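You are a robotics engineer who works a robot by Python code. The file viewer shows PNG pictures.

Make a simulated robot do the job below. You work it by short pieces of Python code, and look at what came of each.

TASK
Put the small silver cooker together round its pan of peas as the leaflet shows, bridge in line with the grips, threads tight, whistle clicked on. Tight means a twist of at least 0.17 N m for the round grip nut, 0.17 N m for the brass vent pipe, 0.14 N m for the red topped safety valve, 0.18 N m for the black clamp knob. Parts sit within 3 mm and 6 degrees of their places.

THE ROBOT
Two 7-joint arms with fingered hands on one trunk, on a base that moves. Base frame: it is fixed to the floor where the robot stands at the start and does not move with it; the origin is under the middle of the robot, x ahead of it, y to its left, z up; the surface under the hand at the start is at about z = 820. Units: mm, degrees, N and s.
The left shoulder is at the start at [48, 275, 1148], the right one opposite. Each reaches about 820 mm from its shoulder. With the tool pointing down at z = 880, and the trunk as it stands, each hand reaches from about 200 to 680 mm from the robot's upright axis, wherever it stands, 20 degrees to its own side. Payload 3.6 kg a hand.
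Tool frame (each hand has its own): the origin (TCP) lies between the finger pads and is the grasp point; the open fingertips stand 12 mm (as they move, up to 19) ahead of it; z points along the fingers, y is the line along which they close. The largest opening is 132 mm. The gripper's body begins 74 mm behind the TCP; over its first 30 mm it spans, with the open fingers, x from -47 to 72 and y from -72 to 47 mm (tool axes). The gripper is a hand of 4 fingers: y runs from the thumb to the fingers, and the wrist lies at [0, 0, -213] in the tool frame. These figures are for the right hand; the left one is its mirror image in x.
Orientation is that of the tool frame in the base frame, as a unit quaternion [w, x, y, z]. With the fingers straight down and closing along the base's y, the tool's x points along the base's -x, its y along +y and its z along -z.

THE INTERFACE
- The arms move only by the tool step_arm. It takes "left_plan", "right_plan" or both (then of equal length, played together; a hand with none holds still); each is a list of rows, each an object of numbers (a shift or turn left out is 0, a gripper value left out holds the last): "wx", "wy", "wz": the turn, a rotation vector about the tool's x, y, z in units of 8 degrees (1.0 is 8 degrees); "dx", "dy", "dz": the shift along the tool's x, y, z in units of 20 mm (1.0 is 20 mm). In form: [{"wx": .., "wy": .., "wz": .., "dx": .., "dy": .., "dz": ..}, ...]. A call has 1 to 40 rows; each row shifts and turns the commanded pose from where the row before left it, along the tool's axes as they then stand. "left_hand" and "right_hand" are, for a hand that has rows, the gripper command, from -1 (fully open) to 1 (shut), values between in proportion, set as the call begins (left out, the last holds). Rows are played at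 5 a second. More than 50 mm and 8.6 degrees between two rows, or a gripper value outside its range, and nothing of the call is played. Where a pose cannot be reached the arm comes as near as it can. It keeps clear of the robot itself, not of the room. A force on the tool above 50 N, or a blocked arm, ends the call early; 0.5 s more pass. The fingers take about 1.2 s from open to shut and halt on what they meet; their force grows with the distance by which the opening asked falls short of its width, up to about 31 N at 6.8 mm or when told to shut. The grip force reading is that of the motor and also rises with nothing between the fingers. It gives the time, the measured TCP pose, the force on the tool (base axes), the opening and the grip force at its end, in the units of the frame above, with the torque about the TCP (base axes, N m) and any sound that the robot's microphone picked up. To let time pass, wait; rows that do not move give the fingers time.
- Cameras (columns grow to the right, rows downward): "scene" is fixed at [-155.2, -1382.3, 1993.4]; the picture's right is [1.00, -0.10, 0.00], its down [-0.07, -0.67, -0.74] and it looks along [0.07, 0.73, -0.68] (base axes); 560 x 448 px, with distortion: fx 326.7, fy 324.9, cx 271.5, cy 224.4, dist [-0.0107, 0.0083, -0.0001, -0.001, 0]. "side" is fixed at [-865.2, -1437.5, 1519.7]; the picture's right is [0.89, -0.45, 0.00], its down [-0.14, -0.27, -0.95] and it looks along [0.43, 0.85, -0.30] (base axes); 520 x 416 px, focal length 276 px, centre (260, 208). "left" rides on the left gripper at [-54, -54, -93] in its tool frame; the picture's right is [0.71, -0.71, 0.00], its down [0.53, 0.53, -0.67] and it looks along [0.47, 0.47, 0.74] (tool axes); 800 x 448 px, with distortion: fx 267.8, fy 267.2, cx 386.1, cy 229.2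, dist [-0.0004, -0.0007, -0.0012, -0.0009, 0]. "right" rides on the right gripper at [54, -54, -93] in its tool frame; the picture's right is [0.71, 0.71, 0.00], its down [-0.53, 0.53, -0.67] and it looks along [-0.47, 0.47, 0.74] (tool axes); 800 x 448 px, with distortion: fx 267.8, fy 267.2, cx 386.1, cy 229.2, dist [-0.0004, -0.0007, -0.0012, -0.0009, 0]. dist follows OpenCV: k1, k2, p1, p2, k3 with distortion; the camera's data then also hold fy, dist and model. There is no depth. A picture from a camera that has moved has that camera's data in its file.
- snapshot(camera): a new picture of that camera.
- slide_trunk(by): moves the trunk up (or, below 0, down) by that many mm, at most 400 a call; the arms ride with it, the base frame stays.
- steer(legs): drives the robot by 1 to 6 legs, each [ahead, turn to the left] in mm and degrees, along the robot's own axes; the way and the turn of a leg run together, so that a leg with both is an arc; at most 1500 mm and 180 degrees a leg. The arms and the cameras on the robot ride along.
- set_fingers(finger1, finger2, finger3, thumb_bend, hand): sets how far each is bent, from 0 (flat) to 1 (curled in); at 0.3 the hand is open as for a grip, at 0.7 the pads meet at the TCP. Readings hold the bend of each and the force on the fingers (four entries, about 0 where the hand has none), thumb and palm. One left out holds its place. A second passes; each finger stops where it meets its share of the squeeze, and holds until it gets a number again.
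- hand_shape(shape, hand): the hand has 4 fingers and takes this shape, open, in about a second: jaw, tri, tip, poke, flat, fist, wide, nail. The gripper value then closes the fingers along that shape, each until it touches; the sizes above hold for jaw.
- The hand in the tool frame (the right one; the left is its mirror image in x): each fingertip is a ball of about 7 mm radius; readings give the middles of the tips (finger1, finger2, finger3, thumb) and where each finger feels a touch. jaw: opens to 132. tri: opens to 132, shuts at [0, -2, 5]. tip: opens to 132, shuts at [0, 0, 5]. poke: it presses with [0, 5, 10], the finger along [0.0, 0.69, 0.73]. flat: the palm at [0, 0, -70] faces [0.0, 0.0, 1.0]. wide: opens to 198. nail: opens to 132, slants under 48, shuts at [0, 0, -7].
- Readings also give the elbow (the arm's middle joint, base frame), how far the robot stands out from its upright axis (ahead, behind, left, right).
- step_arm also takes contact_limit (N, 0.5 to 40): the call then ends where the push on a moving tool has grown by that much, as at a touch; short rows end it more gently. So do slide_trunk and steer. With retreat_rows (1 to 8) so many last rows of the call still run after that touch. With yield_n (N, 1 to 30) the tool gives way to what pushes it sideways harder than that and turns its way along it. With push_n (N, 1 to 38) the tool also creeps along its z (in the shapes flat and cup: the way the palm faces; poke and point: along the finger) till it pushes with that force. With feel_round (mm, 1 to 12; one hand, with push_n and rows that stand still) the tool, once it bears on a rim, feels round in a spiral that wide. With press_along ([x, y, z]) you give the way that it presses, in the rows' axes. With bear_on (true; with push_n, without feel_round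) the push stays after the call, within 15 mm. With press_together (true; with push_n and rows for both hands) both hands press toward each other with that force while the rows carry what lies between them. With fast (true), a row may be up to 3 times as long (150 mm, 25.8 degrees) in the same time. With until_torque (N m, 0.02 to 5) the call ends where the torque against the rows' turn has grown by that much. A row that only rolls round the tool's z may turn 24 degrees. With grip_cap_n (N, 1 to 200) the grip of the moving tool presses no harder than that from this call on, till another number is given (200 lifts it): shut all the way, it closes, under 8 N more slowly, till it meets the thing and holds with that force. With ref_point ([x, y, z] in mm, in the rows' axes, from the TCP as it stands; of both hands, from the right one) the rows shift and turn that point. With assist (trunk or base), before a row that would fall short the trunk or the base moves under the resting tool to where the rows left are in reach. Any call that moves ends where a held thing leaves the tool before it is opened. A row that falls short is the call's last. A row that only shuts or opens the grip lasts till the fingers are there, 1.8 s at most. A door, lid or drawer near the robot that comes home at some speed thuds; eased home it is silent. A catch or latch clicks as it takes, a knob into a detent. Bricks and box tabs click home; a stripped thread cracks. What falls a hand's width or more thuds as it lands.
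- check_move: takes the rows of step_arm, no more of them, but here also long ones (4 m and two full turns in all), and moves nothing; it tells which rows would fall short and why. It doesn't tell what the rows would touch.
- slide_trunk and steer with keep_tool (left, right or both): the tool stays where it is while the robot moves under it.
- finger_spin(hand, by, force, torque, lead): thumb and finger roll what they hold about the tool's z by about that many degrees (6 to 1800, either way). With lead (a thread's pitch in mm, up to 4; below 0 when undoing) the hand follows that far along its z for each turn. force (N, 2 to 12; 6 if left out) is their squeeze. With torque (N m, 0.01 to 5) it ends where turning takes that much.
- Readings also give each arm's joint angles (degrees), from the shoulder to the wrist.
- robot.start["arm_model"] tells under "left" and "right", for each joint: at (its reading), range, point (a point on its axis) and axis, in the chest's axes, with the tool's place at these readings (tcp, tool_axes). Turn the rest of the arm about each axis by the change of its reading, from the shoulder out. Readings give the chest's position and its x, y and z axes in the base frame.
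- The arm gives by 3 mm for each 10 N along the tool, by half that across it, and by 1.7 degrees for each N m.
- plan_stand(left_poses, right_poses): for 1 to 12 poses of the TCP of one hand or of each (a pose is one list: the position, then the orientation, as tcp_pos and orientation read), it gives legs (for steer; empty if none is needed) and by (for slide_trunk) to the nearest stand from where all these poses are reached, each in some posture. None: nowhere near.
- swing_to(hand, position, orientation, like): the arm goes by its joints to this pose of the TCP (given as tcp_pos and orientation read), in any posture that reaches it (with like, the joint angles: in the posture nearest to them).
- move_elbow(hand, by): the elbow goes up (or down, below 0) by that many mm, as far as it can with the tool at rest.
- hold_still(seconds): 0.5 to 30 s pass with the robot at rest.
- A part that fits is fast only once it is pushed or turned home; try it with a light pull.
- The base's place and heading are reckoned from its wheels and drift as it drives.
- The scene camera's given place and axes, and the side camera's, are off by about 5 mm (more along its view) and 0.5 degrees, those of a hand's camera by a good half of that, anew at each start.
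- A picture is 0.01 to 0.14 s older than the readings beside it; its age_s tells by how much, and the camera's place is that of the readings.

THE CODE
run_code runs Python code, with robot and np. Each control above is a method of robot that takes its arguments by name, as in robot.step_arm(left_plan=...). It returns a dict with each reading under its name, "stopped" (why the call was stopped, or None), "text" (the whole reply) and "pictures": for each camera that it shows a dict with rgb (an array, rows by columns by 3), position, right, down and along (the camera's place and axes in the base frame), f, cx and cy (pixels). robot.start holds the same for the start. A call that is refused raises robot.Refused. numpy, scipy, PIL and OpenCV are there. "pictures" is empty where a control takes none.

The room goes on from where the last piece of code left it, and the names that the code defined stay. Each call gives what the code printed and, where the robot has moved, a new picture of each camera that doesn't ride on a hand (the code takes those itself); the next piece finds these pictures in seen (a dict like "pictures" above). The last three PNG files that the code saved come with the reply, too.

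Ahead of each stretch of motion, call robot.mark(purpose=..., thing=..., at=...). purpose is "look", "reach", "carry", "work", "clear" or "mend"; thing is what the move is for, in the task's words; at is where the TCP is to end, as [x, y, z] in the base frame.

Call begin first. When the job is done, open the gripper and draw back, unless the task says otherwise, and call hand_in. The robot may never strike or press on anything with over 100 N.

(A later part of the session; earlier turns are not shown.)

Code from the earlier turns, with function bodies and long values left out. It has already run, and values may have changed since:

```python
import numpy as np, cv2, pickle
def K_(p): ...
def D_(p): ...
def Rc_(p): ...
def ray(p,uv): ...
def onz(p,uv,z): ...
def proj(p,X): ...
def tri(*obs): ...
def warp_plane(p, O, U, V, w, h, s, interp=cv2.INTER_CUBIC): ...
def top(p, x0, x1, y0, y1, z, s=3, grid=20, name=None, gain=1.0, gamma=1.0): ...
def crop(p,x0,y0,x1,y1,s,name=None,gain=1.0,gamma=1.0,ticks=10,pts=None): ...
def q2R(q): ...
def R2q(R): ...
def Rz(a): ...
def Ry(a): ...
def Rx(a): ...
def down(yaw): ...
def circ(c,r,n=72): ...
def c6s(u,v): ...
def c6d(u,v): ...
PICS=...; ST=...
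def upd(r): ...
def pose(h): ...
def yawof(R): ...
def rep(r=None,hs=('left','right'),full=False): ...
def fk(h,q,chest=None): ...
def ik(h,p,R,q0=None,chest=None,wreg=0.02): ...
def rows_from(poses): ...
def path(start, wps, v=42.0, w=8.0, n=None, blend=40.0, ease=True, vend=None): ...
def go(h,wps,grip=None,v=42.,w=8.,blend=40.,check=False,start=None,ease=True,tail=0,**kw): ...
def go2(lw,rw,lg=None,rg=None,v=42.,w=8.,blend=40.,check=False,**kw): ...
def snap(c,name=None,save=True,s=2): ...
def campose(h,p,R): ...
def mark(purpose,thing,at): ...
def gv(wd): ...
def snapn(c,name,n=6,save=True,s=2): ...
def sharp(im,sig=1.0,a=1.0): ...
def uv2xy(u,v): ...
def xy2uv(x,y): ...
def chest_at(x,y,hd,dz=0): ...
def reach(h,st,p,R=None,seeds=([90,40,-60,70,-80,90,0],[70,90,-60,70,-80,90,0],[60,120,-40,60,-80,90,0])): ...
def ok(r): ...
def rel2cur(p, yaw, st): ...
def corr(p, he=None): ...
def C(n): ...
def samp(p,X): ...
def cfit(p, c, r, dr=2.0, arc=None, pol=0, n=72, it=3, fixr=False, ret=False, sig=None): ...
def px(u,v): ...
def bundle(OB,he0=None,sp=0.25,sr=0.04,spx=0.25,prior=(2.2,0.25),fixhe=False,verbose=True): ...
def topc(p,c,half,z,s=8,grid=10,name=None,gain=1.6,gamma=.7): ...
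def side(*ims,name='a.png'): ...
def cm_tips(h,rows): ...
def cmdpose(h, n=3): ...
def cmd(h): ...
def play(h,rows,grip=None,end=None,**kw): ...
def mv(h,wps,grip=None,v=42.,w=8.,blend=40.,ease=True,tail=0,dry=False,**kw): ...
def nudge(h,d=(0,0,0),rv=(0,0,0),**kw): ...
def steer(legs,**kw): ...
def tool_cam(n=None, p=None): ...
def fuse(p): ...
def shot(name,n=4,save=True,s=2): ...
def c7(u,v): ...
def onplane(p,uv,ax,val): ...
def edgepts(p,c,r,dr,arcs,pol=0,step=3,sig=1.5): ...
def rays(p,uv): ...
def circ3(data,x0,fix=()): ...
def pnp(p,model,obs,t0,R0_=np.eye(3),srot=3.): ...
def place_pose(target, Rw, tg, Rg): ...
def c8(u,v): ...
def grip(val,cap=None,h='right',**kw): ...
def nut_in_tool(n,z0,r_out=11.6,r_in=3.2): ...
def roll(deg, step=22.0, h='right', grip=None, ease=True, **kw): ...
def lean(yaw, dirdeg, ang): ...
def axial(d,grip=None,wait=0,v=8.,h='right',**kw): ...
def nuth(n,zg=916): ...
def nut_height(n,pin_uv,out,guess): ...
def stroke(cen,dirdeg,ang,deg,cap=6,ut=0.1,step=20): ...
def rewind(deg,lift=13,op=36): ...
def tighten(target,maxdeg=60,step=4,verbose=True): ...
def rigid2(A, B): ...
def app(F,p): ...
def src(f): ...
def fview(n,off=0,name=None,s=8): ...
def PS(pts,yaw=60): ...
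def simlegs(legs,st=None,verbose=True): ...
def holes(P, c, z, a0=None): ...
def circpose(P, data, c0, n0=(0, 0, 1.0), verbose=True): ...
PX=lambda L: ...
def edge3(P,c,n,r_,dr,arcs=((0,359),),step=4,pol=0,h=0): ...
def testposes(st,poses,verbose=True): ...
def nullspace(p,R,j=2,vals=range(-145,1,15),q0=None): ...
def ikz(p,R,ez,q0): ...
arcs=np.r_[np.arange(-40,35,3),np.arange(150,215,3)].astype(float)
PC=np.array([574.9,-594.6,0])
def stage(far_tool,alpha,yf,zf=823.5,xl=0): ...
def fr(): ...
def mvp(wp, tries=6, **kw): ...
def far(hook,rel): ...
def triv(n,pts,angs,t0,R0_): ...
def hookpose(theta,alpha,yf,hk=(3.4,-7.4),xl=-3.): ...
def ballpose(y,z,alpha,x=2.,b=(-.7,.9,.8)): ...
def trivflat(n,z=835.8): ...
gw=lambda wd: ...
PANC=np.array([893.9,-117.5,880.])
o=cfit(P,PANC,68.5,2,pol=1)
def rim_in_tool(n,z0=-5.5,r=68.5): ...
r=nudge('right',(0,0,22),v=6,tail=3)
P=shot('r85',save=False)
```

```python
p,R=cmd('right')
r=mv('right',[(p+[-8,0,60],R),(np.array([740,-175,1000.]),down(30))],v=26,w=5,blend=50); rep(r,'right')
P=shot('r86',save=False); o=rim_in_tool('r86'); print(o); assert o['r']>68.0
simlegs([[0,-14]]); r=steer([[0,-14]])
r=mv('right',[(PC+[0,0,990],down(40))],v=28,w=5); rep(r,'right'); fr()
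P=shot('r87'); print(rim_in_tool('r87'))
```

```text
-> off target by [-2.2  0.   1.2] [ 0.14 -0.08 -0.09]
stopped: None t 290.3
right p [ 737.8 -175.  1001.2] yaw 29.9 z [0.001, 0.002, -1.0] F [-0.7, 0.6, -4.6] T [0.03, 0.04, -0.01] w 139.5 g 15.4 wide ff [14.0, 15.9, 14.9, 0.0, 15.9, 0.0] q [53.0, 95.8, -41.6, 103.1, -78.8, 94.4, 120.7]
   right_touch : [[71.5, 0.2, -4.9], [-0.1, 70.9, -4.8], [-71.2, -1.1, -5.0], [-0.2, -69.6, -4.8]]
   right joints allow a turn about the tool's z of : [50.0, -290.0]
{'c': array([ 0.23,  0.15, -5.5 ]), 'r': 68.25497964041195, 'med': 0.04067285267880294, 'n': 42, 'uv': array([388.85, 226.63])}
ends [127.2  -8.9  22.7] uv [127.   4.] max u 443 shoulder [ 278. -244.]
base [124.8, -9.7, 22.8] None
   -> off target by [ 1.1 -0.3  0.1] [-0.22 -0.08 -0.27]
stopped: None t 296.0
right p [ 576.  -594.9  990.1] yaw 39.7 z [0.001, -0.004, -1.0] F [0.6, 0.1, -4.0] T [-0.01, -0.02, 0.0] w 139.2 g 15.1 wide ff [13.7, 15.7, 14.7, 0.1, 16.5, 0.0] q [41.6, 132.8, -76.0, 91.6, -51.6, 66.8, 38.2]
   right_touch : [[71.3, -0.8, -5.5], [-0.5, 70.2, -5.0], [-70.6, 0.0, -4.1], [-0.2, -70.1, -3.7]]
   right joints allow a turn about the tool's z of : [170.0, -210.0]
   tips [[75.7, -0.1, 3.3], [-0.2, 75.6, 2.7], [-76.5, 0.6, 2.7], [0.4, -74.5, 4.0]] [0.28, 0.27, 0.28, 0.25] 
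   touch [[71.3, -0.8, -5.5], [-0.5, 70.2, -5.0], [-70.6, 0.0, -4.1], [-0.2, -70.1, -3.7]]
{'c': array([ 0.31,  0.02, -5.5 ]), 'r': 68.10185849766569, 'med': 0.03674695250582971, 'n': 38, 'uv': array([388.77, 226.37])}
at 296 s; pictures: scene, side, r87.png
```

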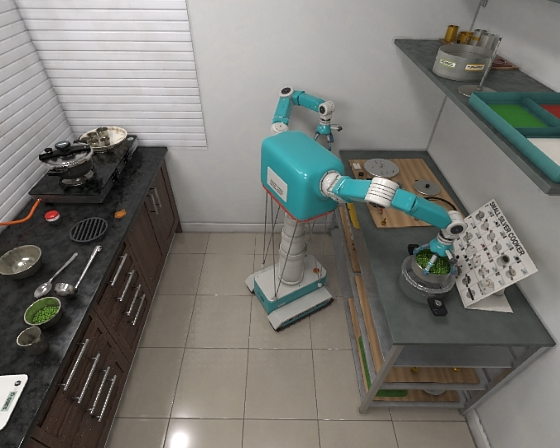

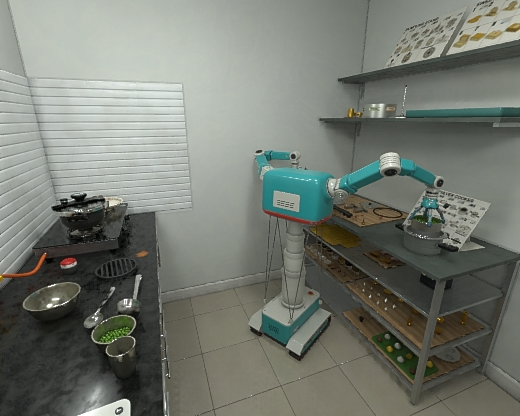

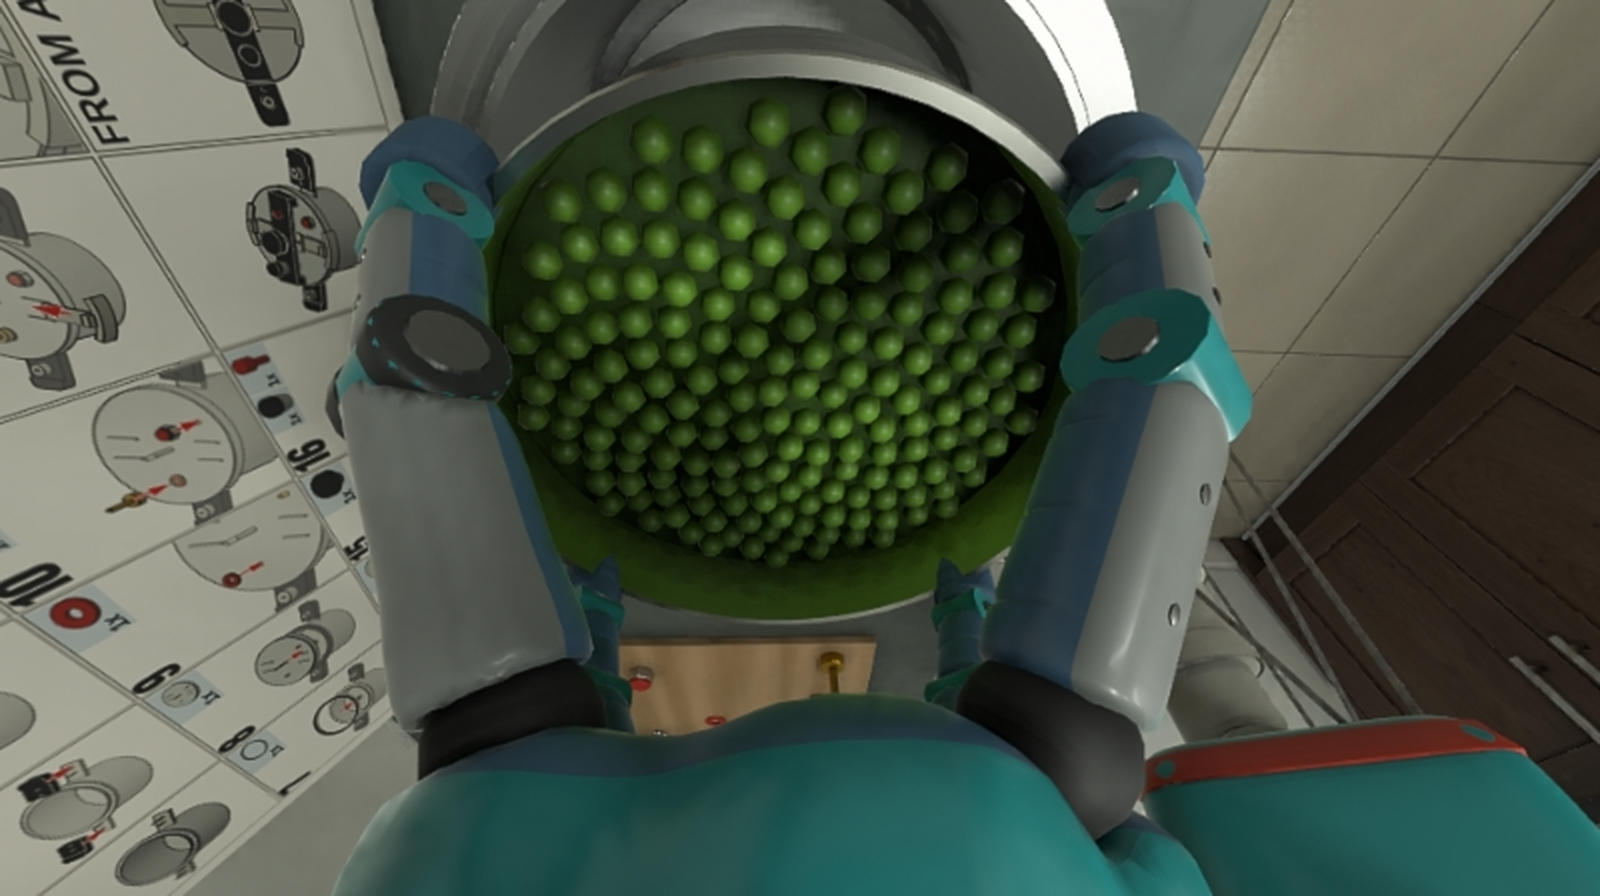

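```python
def visarc(P,c,r_,boxes,step=1.5):
    a=np.arange(0,360,step); uv=proj(P,np.array(c)+r_*np.stack([np.cos(np.radians(a)),np.sin(np.radians(a)),0*a],1))*2
    m=np.zeros(len(a),bool)
    for x0,y0,x1,y1 in boxes: m|=(uv[:,0]>x0)&(uv[:,0]<x1)&(uv[:,1]>y0)&(uv[:,1]<y1)
    return a[m]
P=C('r87'); a_=visarc(P,PC+[0,0,925],103.4,[(400,8,520,105),(1050,8,1200,100)]); print(len(a_))
o=cfit(P,PC+[0,0,925],103.4,4,arc=a_,fixr=True); print(o)
a2=visarc(P,PC+[0,0,835.8],80,[(620,8,950,50)]); print(cfit(P,PC+[0,0,835.8],79.8,4,arc=a2,fixr=True))
pc=o['c']*[1,1,0]; assert np.linalg.norm(pc-PC)<5
r=mv('right',[(pc+[-.5,0,950],down(40))],v=12); rep(r,'right')
P=shot('r88')
```

```text
17
{'c': array([ 574.69, -595.25,  925.  ]), 'r': 103.4, 'med': 0.050168456518960625, 'n': 17, 'uv': array([390.3 , 153.49])}
{'c': array([ 573.22, -595.33,  835.8 ]), 'r': 79.8, 'med': 0.04605490785723987, 'n': 19, 'uv': array([391.14, 107.27])}
   -> off target by [-0.49  1.65  0.2 ] [-0.22 -0.08 -0.27]
stopped: None t 297.5
right p [ 573.7 -593.6  950.2] yaw 39.7 z [0.001, -0.004, -1.0] F [0.1, -0.5, -3.7] T [0.02, 0.02, -0.01] w 139.2 g 15.1 wide ff [12.9, 15.3, 14.4, 0.0, 16.5, 0.0] q [42.6, 130.0, -81.1, 93.1, -53.0, 61.0, 39.1]
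   right_touch : [[71.2, 0.1, -5.3], [-0.9, 70.6, -5.6], [-70.7, -0.4, -4.0], [0.1, -69.8, -4.5]]
   right joints allow a turn about the tool's z of : [170.0, -210.0]
at 297 s; pictures: scene, side, r88.png
```

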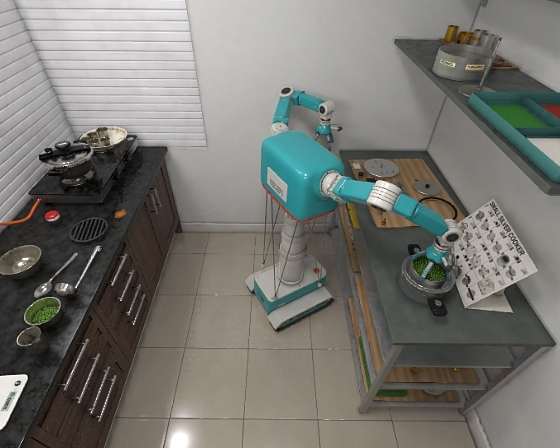

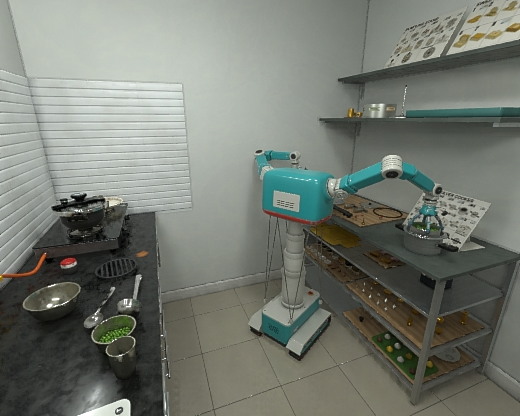

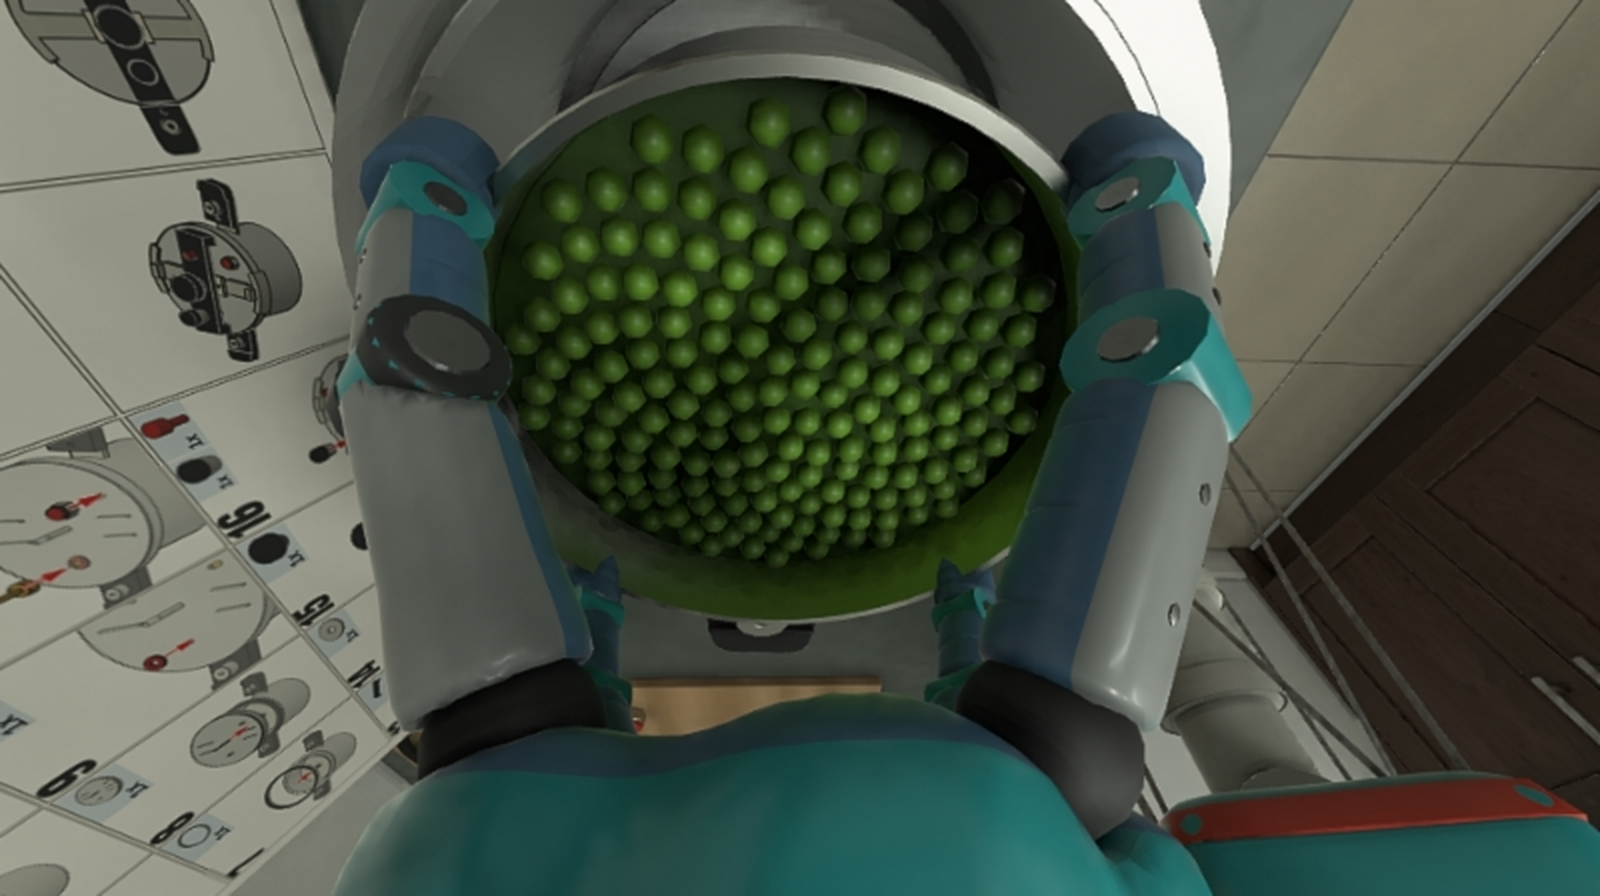

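```python
P=C('r88'); a_=visarc(P,PC+[0,0,925],103.4,[(300,8,420,230),(1150,8,1300,220)])
o=cfit(P,PC+[0,0,925],103.4,3,arc=a_,fixr=True); tp_,Rp=PICS['r88']['tp']; d=(o['c']-tp_)*[1,1,0]; print(o,d,cfit(P,PC+[0,0,925],103.4,3,arc=a_))
p,R=cmd('right'); q0=p*[1,1,0]+0.7*d+0.3*(pc-p*[1,1,0])+[-.4,0,0]; print(q0)
r=mv('right',[(q0+[0,0,938],R),(q0+[0,0,890],R)],v=8,blend=5,contact_limit=4); rep(r,'right')
if not r['stopped']:
    r=mv('right',[(q0+[0,0,875],R)],v=2,ease=False,contact_limit=4); rep(r,'right')
P=shot('r89')
```

```text
{'c': array([ 573.83, -593.41,  925.  ]), 'r': 103.4, 'med': 0.05482875988817426, 'n': 32, 'uv': array([389.27, 188.03])} [-0.66 -0.09 -0.  ] {'c': array([ 573.86, -593.09,  925.  ]), 'r': 103.57691627556366, 'med': 0.0531378778012197, 'n': 32, 'uv': array([389.26, 188.54])}
[ 573.48 -595.32    0.  ]
   -> off target by [ 1.82 -0.38 -0.4 ] [-0.22 -0.08 -0.27]
stopped: None t 300.5
right p [ 575.3 -595.7  889.6] yaw 39.7 z [0.001, -0.004, -1.0] F [-0.5, -0.4, -3.7] T [0.04, -0.01, 0.01] w 139.3 g 15.2 wide ff [13.7, 15.4, 14.8, 0.0, 17.6, 0.1] q [39.9, 124.4, -86.1, 93.0, -53.1, 51.6, 39.0]
   right_touch : [[70.4, 0.0, -4.9], [0.2, 70.8, -5.0], [-71.2, -0.5, -3.8], [-0.3, -69.6, -4.4]]
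   right joints allow a turn about the tool's z of : [140.0, -210.0]
   -> off target by [ 0.22 -0.68  7.2 ] [-0.18 -0.19 -0.38]
stopped: stopped in row 7 (right hand): the force on the tool changed by as much as was asked; the commanded pose now lies on the row's line, as far along as the tool got t 302.3
right p [ 573.7 -596.   882.2] yaw 39.6 z [0.003, -0.003, -1.0] F [-0.1, -0.6, -0.6] T [0.05, -0.01, -0.01] w 135.5 g 14.8 wide ff [12.4, 14.8, 14.4, 0.0, 17.2, 0.0] q [39.5, 123.8, -86.7, 93.0, -52.8, 50.4, 38.8]
   right_touch : [[71.1, -0.2, -5.1], [0.4, 71.2, -4.7], [-71.2, 0.2, -4.5], [0.0, -70.0, -3.8]]
   right joints allow a turn about the tool's z of : [140.0, -210.0]
   stopped in row 7 (right hand) : the force on the tool changed by as much as was asked; the commanded pose now lies on the row's line, as far along as the tool got
at 302 s; pictures: scene, side, r89.png
```

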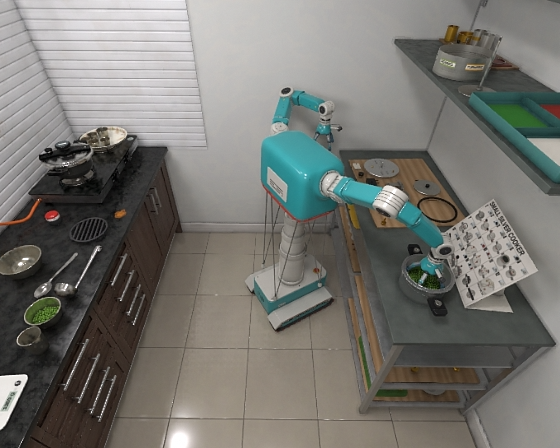

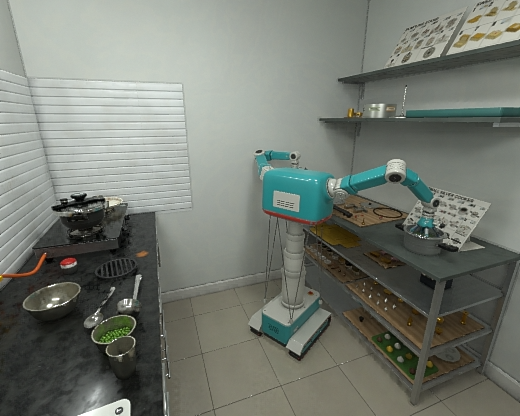

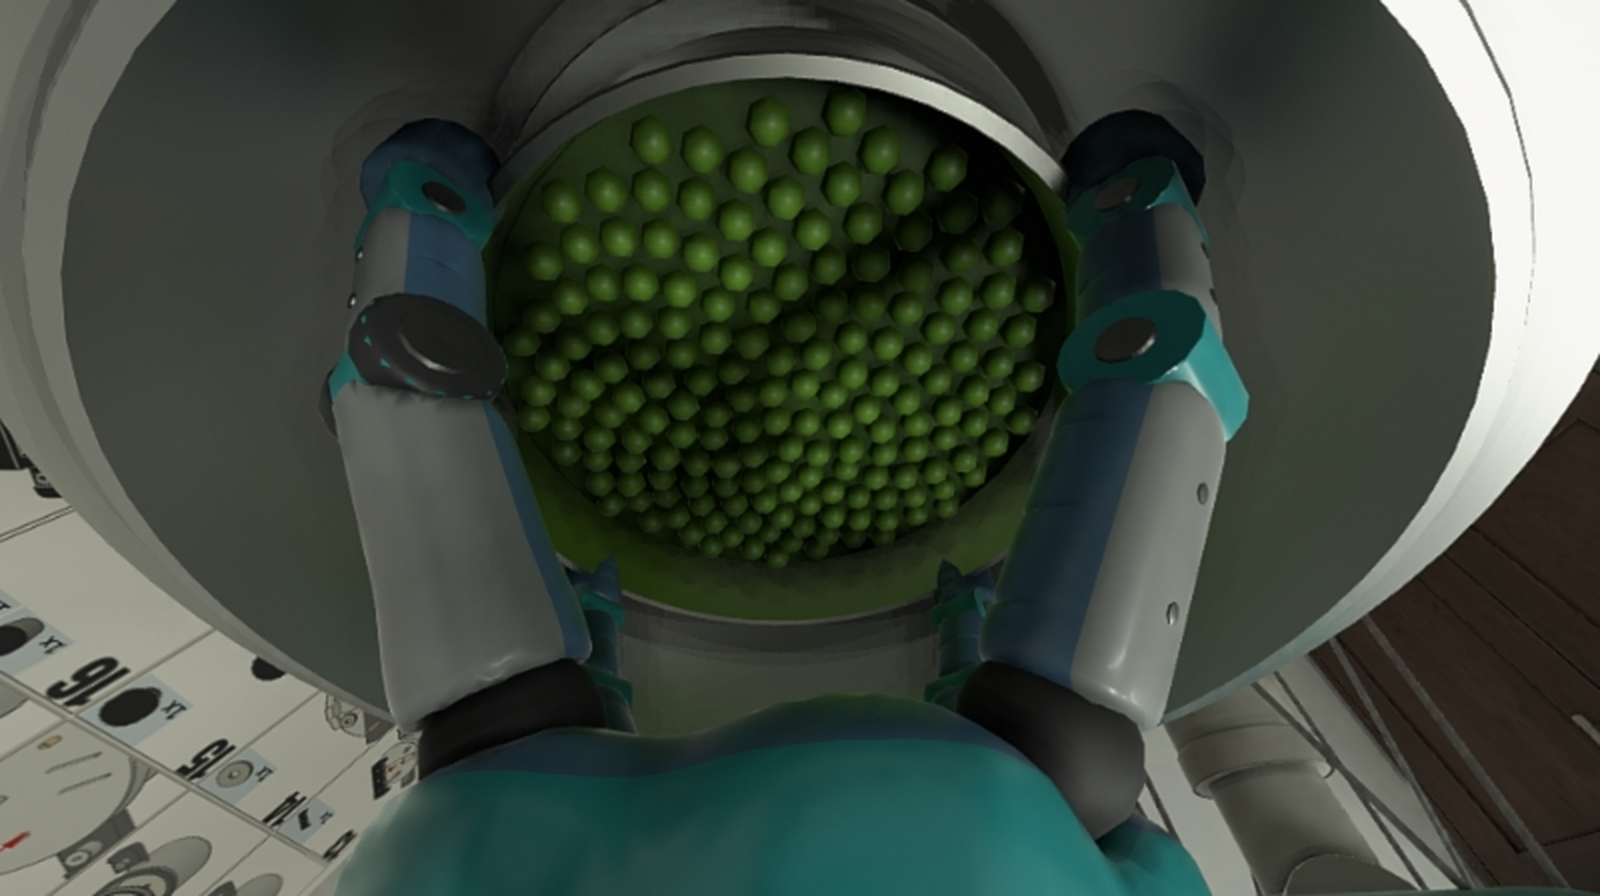

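```python
P=C('r89'); a_=visarc(P,PC+[0,0,929],88.5,[(30,8,340,650),(1250,8,1580,620)])
o=cfit(P,PC+[0,0,929],88.5,2,arc=a_); o2=cfit(P,PC+[0,0,886.5],68.5,2.5,pol=1,arc=np.r_[visarc(P,PC+[0,0,886],68.5,[(520,8,1040,200),(640,560,920,660)])]); print(o,o2,o2['c']-o['c'])
assert np.linalg.norm((o2['c']-o['c'])[:2])<1.8
mark('clear','pan of peas',PC+[0,0,1000])
r=play('right',[dict(dx=0.)]*3,gw(146),cmd('right')); rep(r,'right'); print(ST['right_fingertips'])
```

```text
{'c': array([ 574.23, -594.54,  929.  ]), 'r': 87.85288007688756, 'med': 0.027469823448967645, 'n': 83, 'uv': array([387.53, 312.06])} {'c': array([ 573.55, -594.69,  886.5 ]), 'r': 68.75927247334967, 'med': 0.04732096826700172, 'n': 89, 'uv': array([389.08, 226.42])} [ -0.68  -0.15 -42.5 ]
stopped: None t 303.6
right p [ 574.3 -596.5  881.5] yaw 39.7 z [0.001, -0.004, -1.0] F [-0.1, 0.4, 0.6] T [-0.02, -0.01, -0.02] w 144.9 g 0.1 wide ff [0.0, 0.2, 0.1, 0.0, 0.0, 0.1] q [39.4, 123.6, -86.6, 92.9, -53.1, 50.4, 39.0]
   left_mean force : [0.17, -0.15, -0.09]
   right_mean force : [0.0, -0.27, 0.24]
   right joints allow a turn about the tool's z of : [140.0, -210.0]
[[79.7, 0.1, 0.6], [0.2, 80.1, 1.7], [-79.9, -0.3, 0.9], [-0.4, -81.1, 0.6]]
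at 304 s; pictures: scene, side
```

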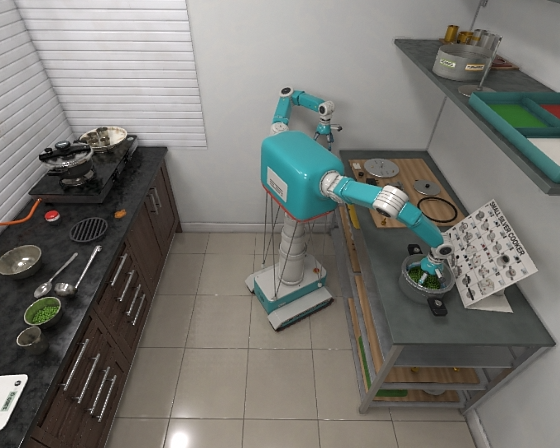

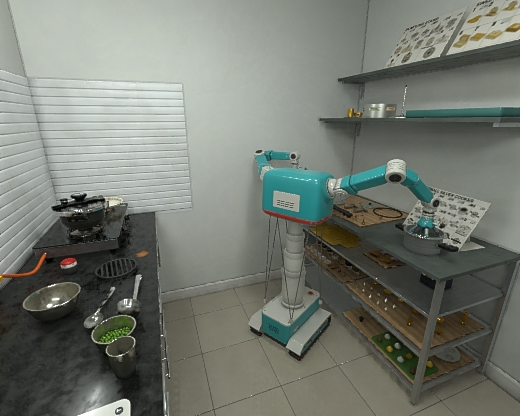

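```python
p,R=cmd('right')
r=mv('right',[(p+[.3,.5,20],R)],v=7,ease=False)
r=mv('right',[(p+[2,4,70],R),(PC+[8,20,1000],R)],grip=gw(70),v=30); rep(r,'right')
P=shot('r90')
o=cfit(P,PC+[0,0,925],103.4,2.5,arc=arcs); o2=cfit(P,PC+[0,0,886],68.5,2.5,pol=1); print(o,o2)
k,e_=tri((C('r81'),px(783,573)),(C('r82'),px(909,567)),(C('r83'),px(937,678))); print('cover knob',k,e_)
d=[(C(n),np.array(PX(pp))) for n,pp in (('r81',[(780,507),(874,565),(800,617),(693,570),(730,606),(850,527)]),('r82',[(920,471),(1033,535),(900,624),(785,560),(830,612),(830,490)]))]
print(circ3(d,[920,78,845,72]))
for legs in ([[-15,30]],[[-30,22],[35,8]],[[-35,25],[50,5]]): simlegs(legs)
```

```text
-> off target by [0.1  0.46 0.53] [-0.34 -0.1  -0.35]
   -> off target by [-0.6  0.4  0. ] [-0.34 -0.1  -0.24]
stopped: None t 306.0
right p [ 582.3 -574.2 1000. ] yaw 39.7 z [0.002, -0.006, -1.0] F [0.4, 0.7, 0.2] T [-0.01, -0.01, 0.0] w 81.0 g 3.3 wide ff [0.1, 0.0, 0.0, 0.0, 0.0, 0.1] q [40.6, 133.3, -71.8, 93.9, -52.3, 68.1, 42.1]
   right joints allow a turn about the tool's z of : [160.0, -220.0]
{'c': array([ 574.23, -594.29,  925.  ]), 'r': 103.23578721521085, 'med': 0.0525480569253034, 'n': 31, 'uv': array([397.66, 115.66])} {'c': array([ 573.4 , -594.86,  886.  ]), 'r': 68.95647480128524, 'med': 0.11349900882783004, 'n': 45, 'uv': array([397.26,  95.83])}
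cover knob [930.76  76.38 848.32] [1.23, 0.37, 0.85]
(array([927.22,  79.01, 839.63,  78.94]), 0.2905142742343543)
ends [133.6 -28.4  52.8] uv [136. -15.] max u 446 shoulder [ 382. -156.]
ends [143.6  -9.5  52.8] uv [144.   5.] max u 449 shoulder [ 392. -137.]
ends [149.   -0.9  52.8] uv [148.  14.] max u 453 shoulder [ 397. -128.]
at 306 s; pictures: scene, side, r90.png
```

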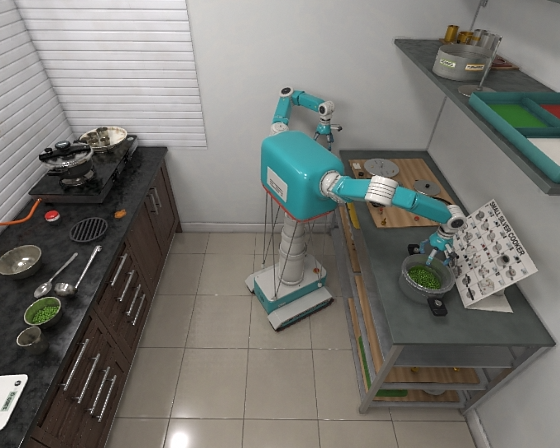

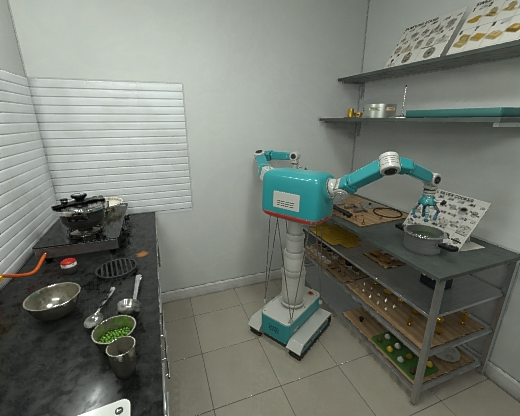

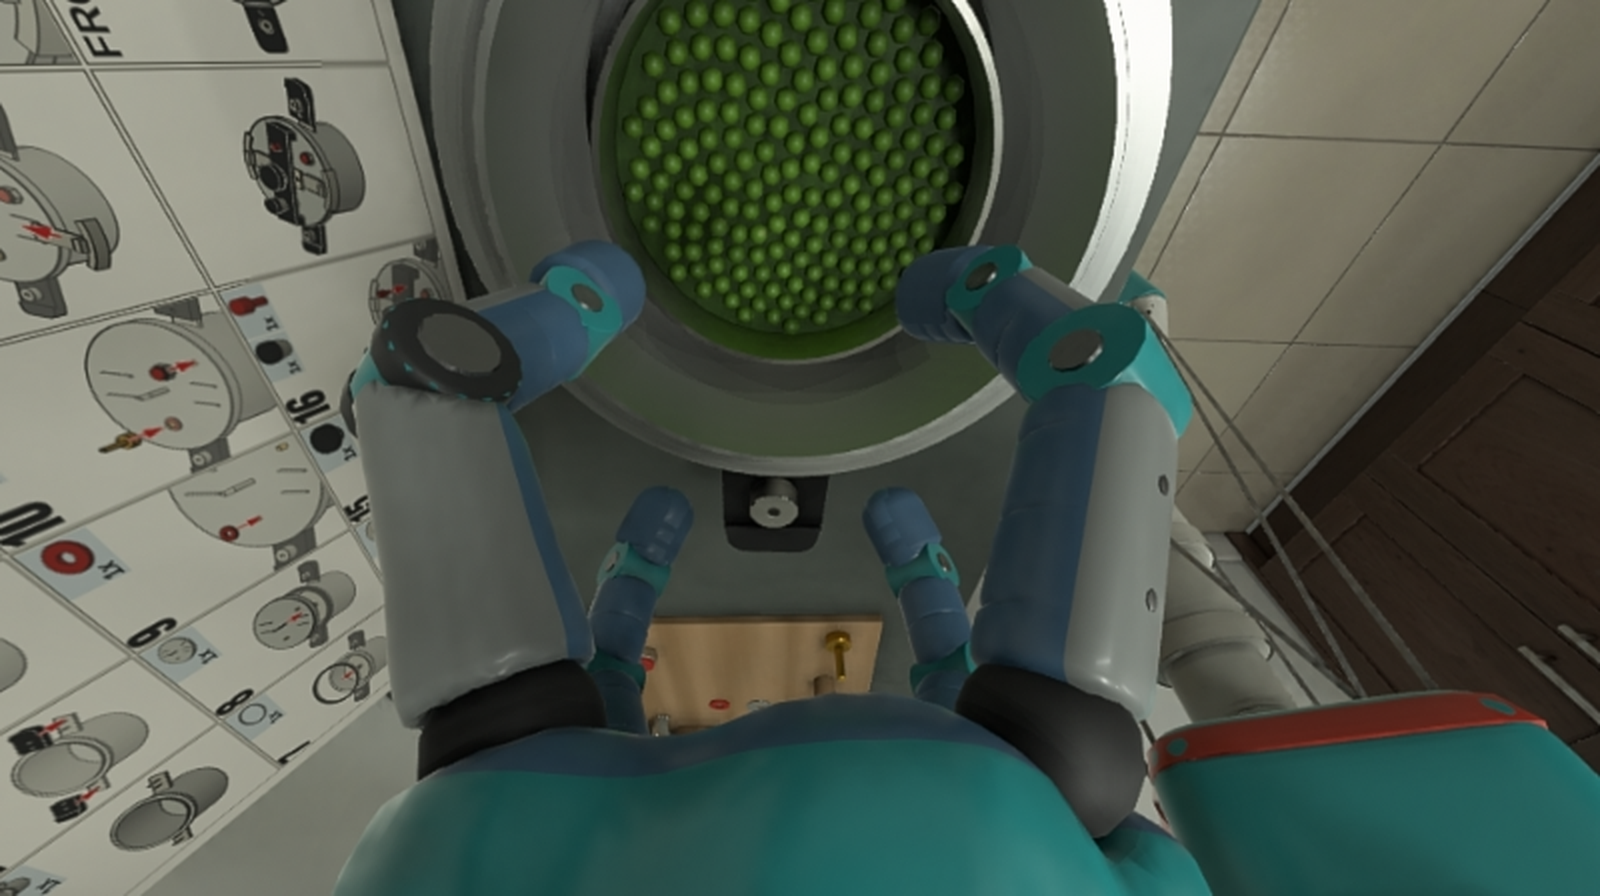

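```python
mark('reach','pan cover',[927,79,855])
legs=[[-30,22],[28,13]]; st,_=simlegs(legs)
pp,yy=rel2cur([850,20,965],15,st); print(pp,yy)
r=mv('right',[(np.array([690,-420,1005.]),down(5)),(np.r_[pp[:2],1000],down(yy))],grip=gw(50),v=40,w=8); rep(r,'right')
r=steer(legs); rep(r,'right'); print(ST['right_fingertips'])
P=shot('r91')
```

```text
ends [141.8 -14.6  57.8] uv [143.  -1.] max u 439 shoulder [ 400. -120.]
[ 724.7  -387.58  965.  ] -20.000000000000057
   -> off target by [ 0.1   0.28 -0.4 ] [-0.15 -0.21 -0.15]
stopped: None t 308.5
right p [ 724.8 -387.3  999.6] yaw -20.1 z [0.004, -0.003, -1.0] F [0.4, -0.5, 0.1] T [0.03, 0.0, 0.01] w 50.1 g 0.1 wide ff [0.1, 0.0, 0.0, 0.0, 0.0, 0.0] q [48.1, 95.5, -38.5, 86.3, -81.7, 95.8, 139.3]
   right joints allow a turn about the tool's z of : [30.0, -310.0]
base [136.2, -19.9, 57.5] None
stopped: None t 311.6
right p [ 843.9   18.2 1000.8] yaw 14.6 z [0.004, 0.001, -1.0] F [-0.2, -0.3, -0.9] T [0.03, 0.0, -0.02] w 50.1 g 0.1 wide ff [0.0, 0.1, 0.1, 0.1, 0.1, 0.0] q [48.1, 95.5, -38.4, 86.5, -81.6, 95.8, 139.2]
[[30.9, 0.4, 5.5], [-0.5, 32.0, 4.5], [-30.2, -0.1, 5.1], [-0.3, -31.7, 4.6]]
at 312 s; pictures: scene, side, r91.png
```

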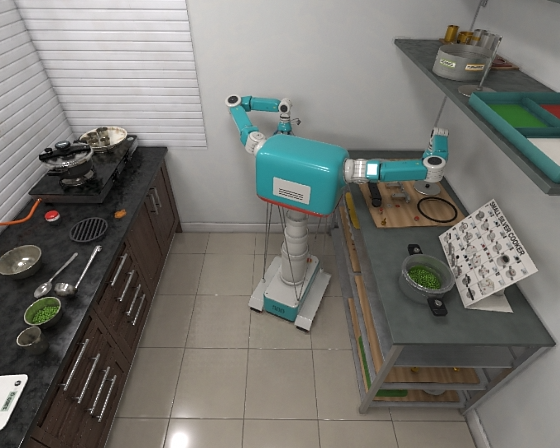

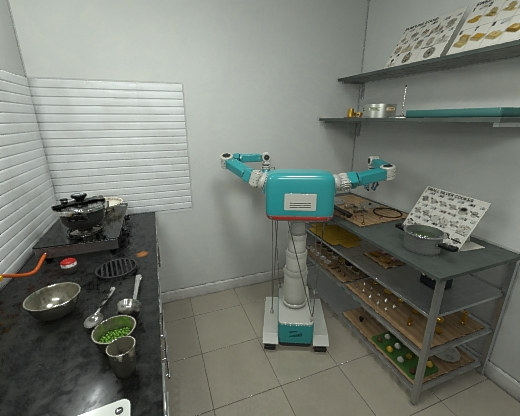

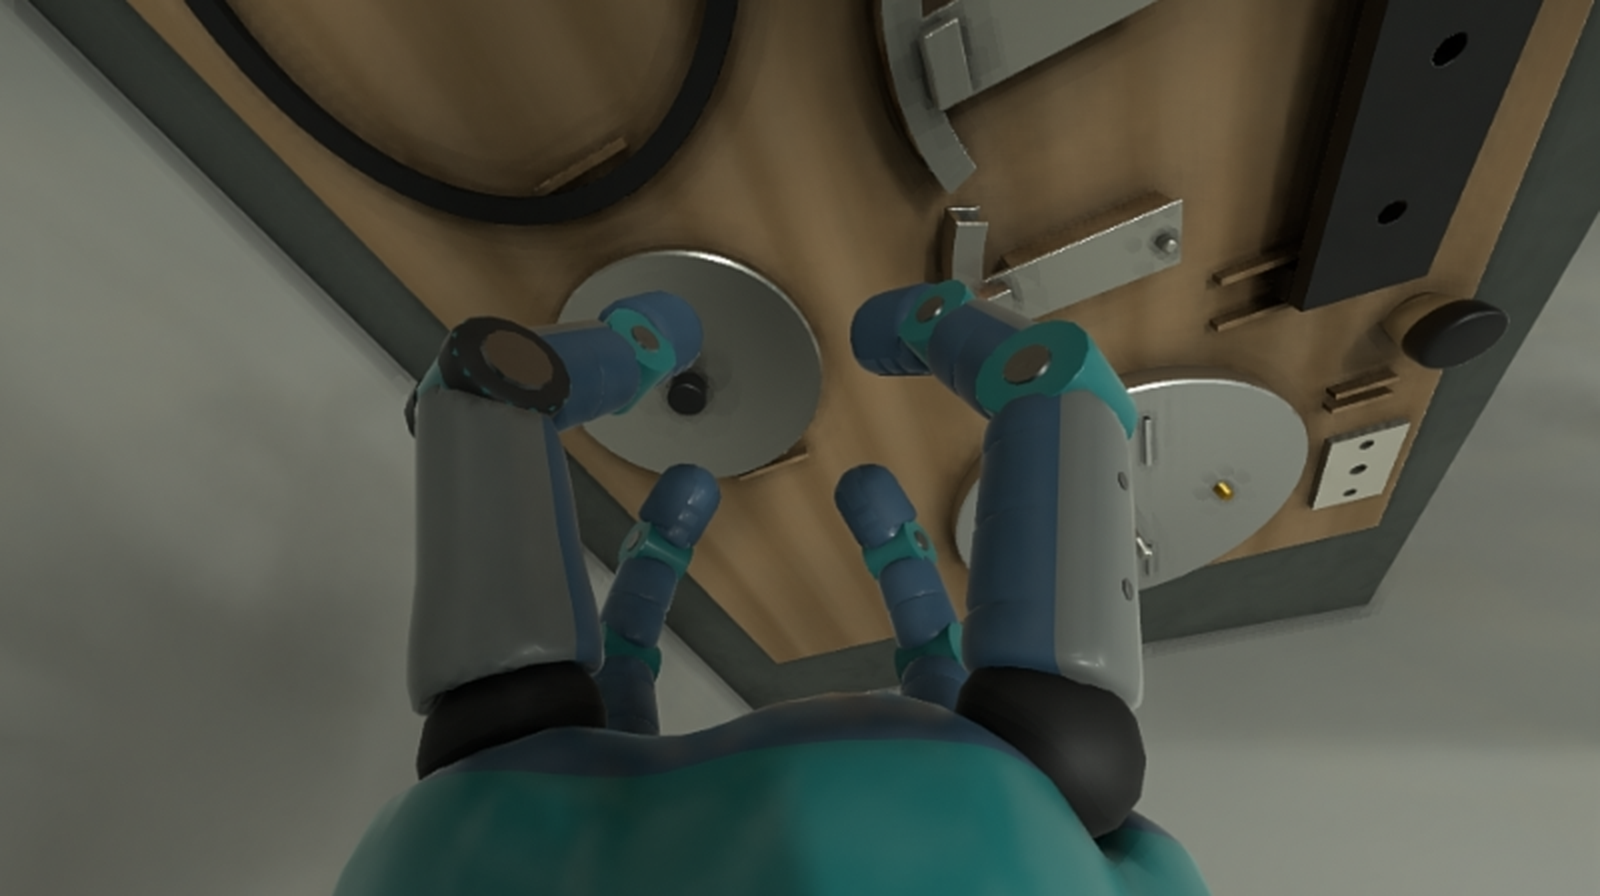

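```python
P=C('r91'); k=onz(P,px(686,399),856); print(k)
r=mv('right',[(np.r_[k[:2],895],down(15))],v=30); rep(r,'right')
P=shot('r92')
```

```text
[933.23  72.88 856.  ]
   -> off target by [ 1.77 -2.48 -1.1 ] [ 0.   -0.    0.17]
stopped: None t 314.0
right p [935.   70.4 893.9] yaw 15.2 z [0.0, 0.0, -1.0] F [-0.7, -0.1, 0.1] T [0.0, 0.01, 0.02] w 50.1 g 0.0 wide ff [0.0, 0.0, 0.1, 0.1, 0.1, 0.0] q [57.6, 70.8, -46.5, 48.2, -97.4, 90.8, 120.2]
   right joints allow a turn about the tool's z of : [50.0, -290.0]
at 314 s; pictures: scene, side, r92.png
```

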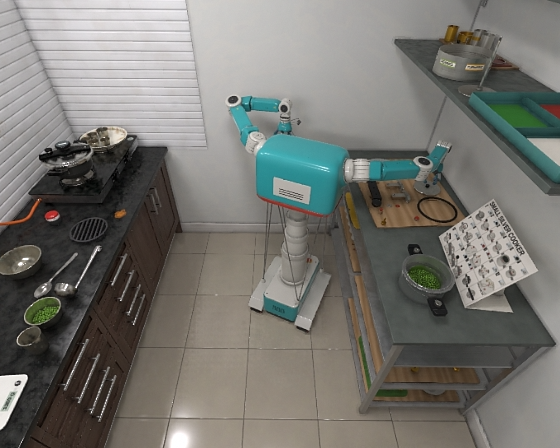

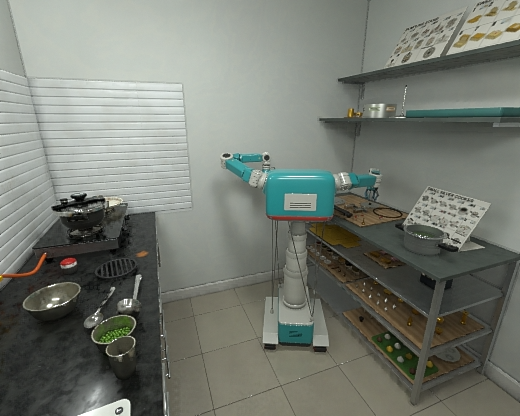

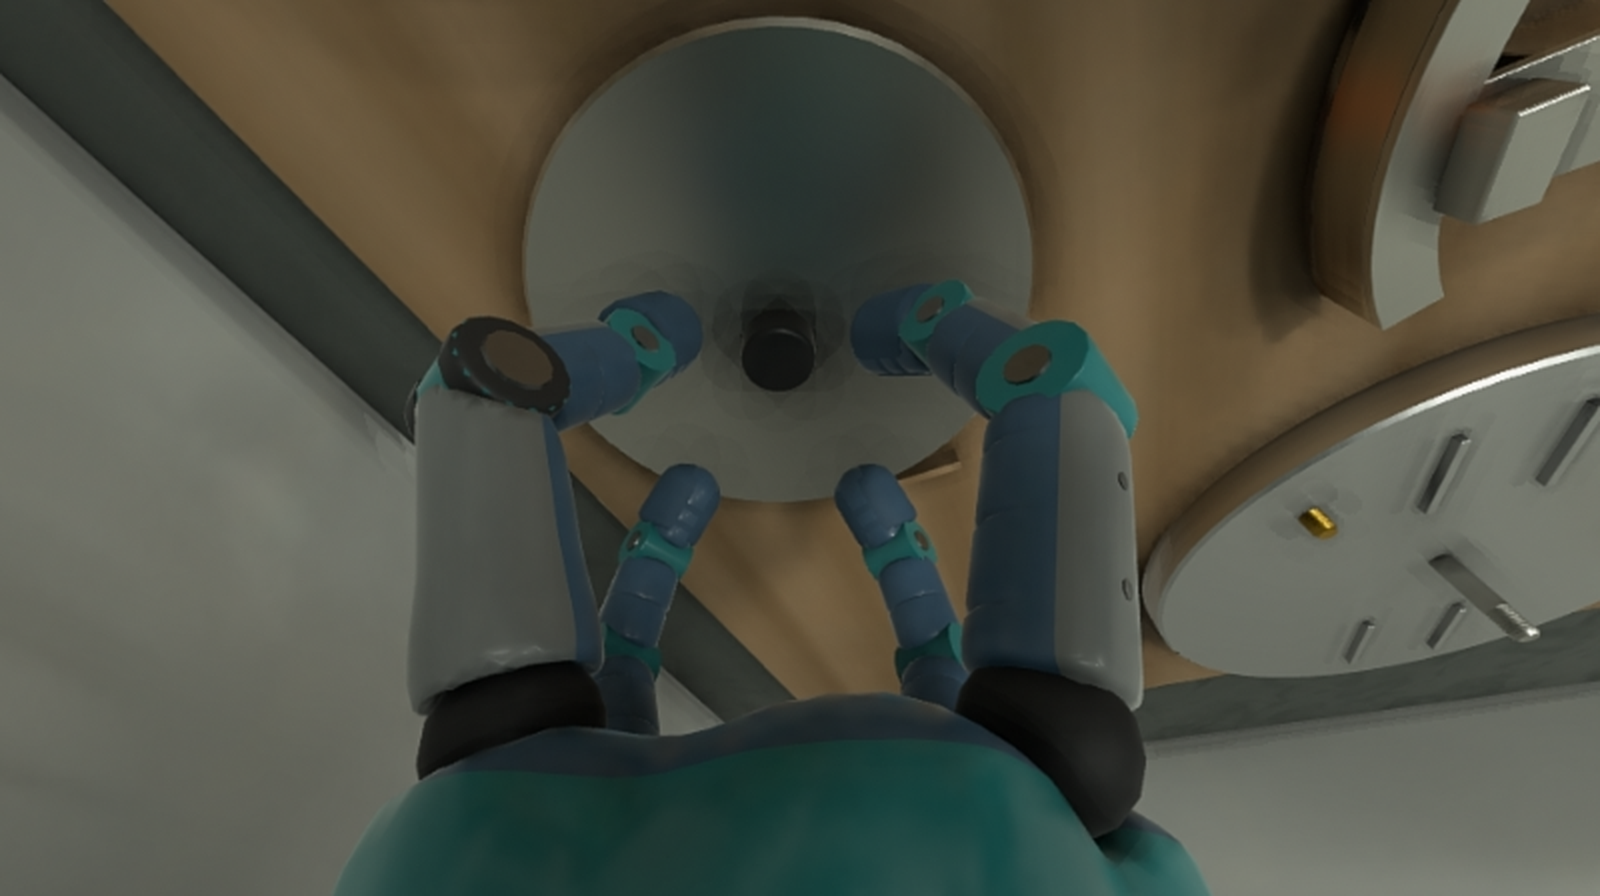

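```python
P1,P2=C('r91'),C('r92')
k,e_=tri((P1,px(686,399)),(P2,px(778,360))); print(k,e_)
d=[(P1,np.array(PX([(822,370),(800,430),(740,474),(600,452),(570,305),(790,305)]))),(P2,np.array(PX([(780,27),(900,58),(1030,250),(780,502),(620,450),(527,260),(600,108)])))]
x,e_=circ3(d,[932,72,840,75]); print(x,e_)
for z in (838,840,842): print(z,onz(P2,px(778,360),856),circ3(d[1:],[932,72,z,75],fix=(2,)))
side(crop(P2,350,130,430,210,8,gain=2.2,gamma=.7),crop(P1,310,165,380,235,9.14,gain=2.2,gamma=.7)[:640],name='a.png')
```

```text
[938.35  77.91 846.61] [0.16, 0.16]
[935.41  73.06 843.07  72.35] 0.18802964789297505
838 [935.58  73.05 856.  ] (array([936.77,  75.46, 838.  ,  74.87]), 0.05447324024217437)
840 [935.58  73.05 856.  ] (array([936.23,  74.49, 840.  ,  73.87]), 0.054242265563217984)
842 [935.58  73.05 856.  ] (array([935.69,  73.52, 842.  ,  72.87]), 0.054016311407764306)
at 314 s; pictures: a.png
```

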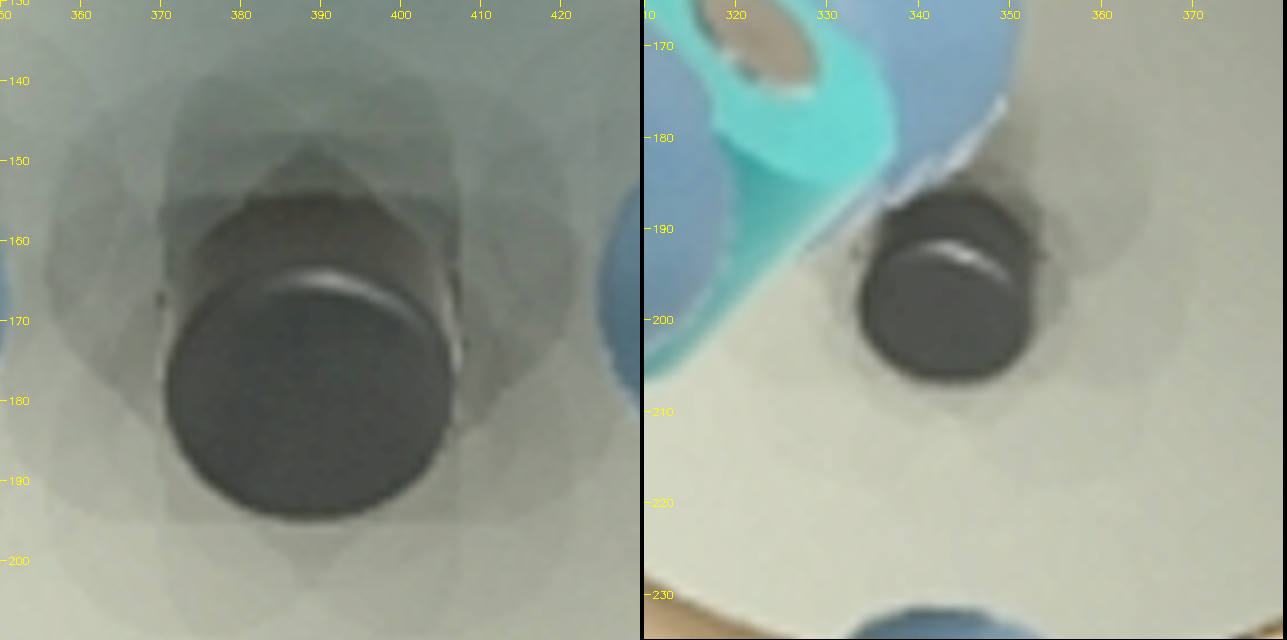

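```python
CV=np.array([935.7,73.4,842.]); dd=(CV-PICS['r92']['tp'][0])*[1,1,0]; p,R=cmd('right'); q0=p*[1,1,0]+.6*dd+.4*(CV-p)*[1,1,0]; print(q0)
r=mv('right',[(q0+[0,0,866],R)],grip=gw(36),v=10)
r=mv('right',[(q0+[0,0,855],R)],v=3,ease=False,contact_limit=2.5); rep(r,'right')
mark('work','pan cover',q0+[0,0,855])
r=grip(1,10)
mark('carry','pan cover',[574,-595,905])
r=nudge('right',(0,0,25),v=6,tail=2); rep(r,'right'); fr()
P=shot('r93')
```

```text
[934.77  74.62   0.  ]
   -> off target by [ 0.73 -0.62  0.6 ] [ 0.   -0.    0.17]
   -> off target by [ 0.23 -0.82 -1.4 ] [ 0.   -0.    0.17]
stopped: None t 316.4
right p [935.   73.8 853.6] yaw 15.2 z [0.0, 0.0, -1.0] F [0.3, 0.0, 0.8] T [-0.02, -0.01, -0.03] w 35.6 g 0.0 wide ff [0.0, 0.1, 0.1, 0.0, 0.1, 0.0] q [55.3, 67.7, -47.3, 45.3, -97.9, 86.6, 119.0]
   right joints allow a turn about the tool's z of : [50.0, -290.0]
stopped: None t 317.7
right p [934.7  74.2 854.7] yaw 15.2 z [0.0, 0.0, -1.0] F [0.4, 0.7, -0.1] T [-0.03, -0.04, 0.01] w 15.6 g 7.2 wide ff [4.3, 5.9, 5.8, 0.0, 6.0, 0.0] q [55.3, 67.8, -47.3, 45.3, -97.8, 86.7, 119.0]
   left_mean force : [0.05, 0.14, 0.16]
   right_mean force : [0.0, -0.1, 0.14]
   right_touch : [[10.0, -0.5, 5.7], [-0.4, 11.0, 6.1], [-11.9, -0.3, 6.3], [-0.8, -9.8, 6.5]]
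   right joints allow a turn about the tool's z of : [50.0, -290.0]
   tips [[14.6, 0.2, 4.9], [-0.4, 14.7, 5.5], [-16.0, 0.5, 6.4], [0.5, -15.8, 6.1]]
   -> off target by [ 0.33  1.08 -0.3 ] [ 0.   -0.    0.17]
stopped: None t 319.5
right p [935.1  75.7 879.7] yaw 15.2 z [0.0, 0.0, -1.0] F [0.0, -0.6, -1.1] T [0.0, 0.0, -0.03] w 15.1 g 10.1 wide ff [7.6, 10.4, 9.7, 0.0, 10.9, 0.1] q [57.5, 69.0, -47.2, 45.9, -97.7, 89.3, 119.3]
   left_mean force : [-0.36, 0.36, -0.15]
   right_mean force : [0.16, 0.0, -0.94]
   right_touch : [[9.4, -0.3, 5.4], [-0.1, 10.9, 6.1], [-11.2, -0.3, 5.1], [0.0, -9.8, 6.1]]
   right joints allow a turn about the tool's z of : [50.0, -290.0]
   tips [[14.2, 0.4, 4.4], [-0.4, 14.7, 5.5], [-15.1, -0.5, 5.6], [0.0, -14.6, 5.4]] [0.66, 0.65, 0.65, 0.65] 
   touch [[9.4, -0.3, 5.4], [-0.1, 10.9, 6.1], [-11.2, -0.3, 5.1], [0.0, -9.8, 6.1]]
at 320 s; pictures: scene, side, r93.png
```

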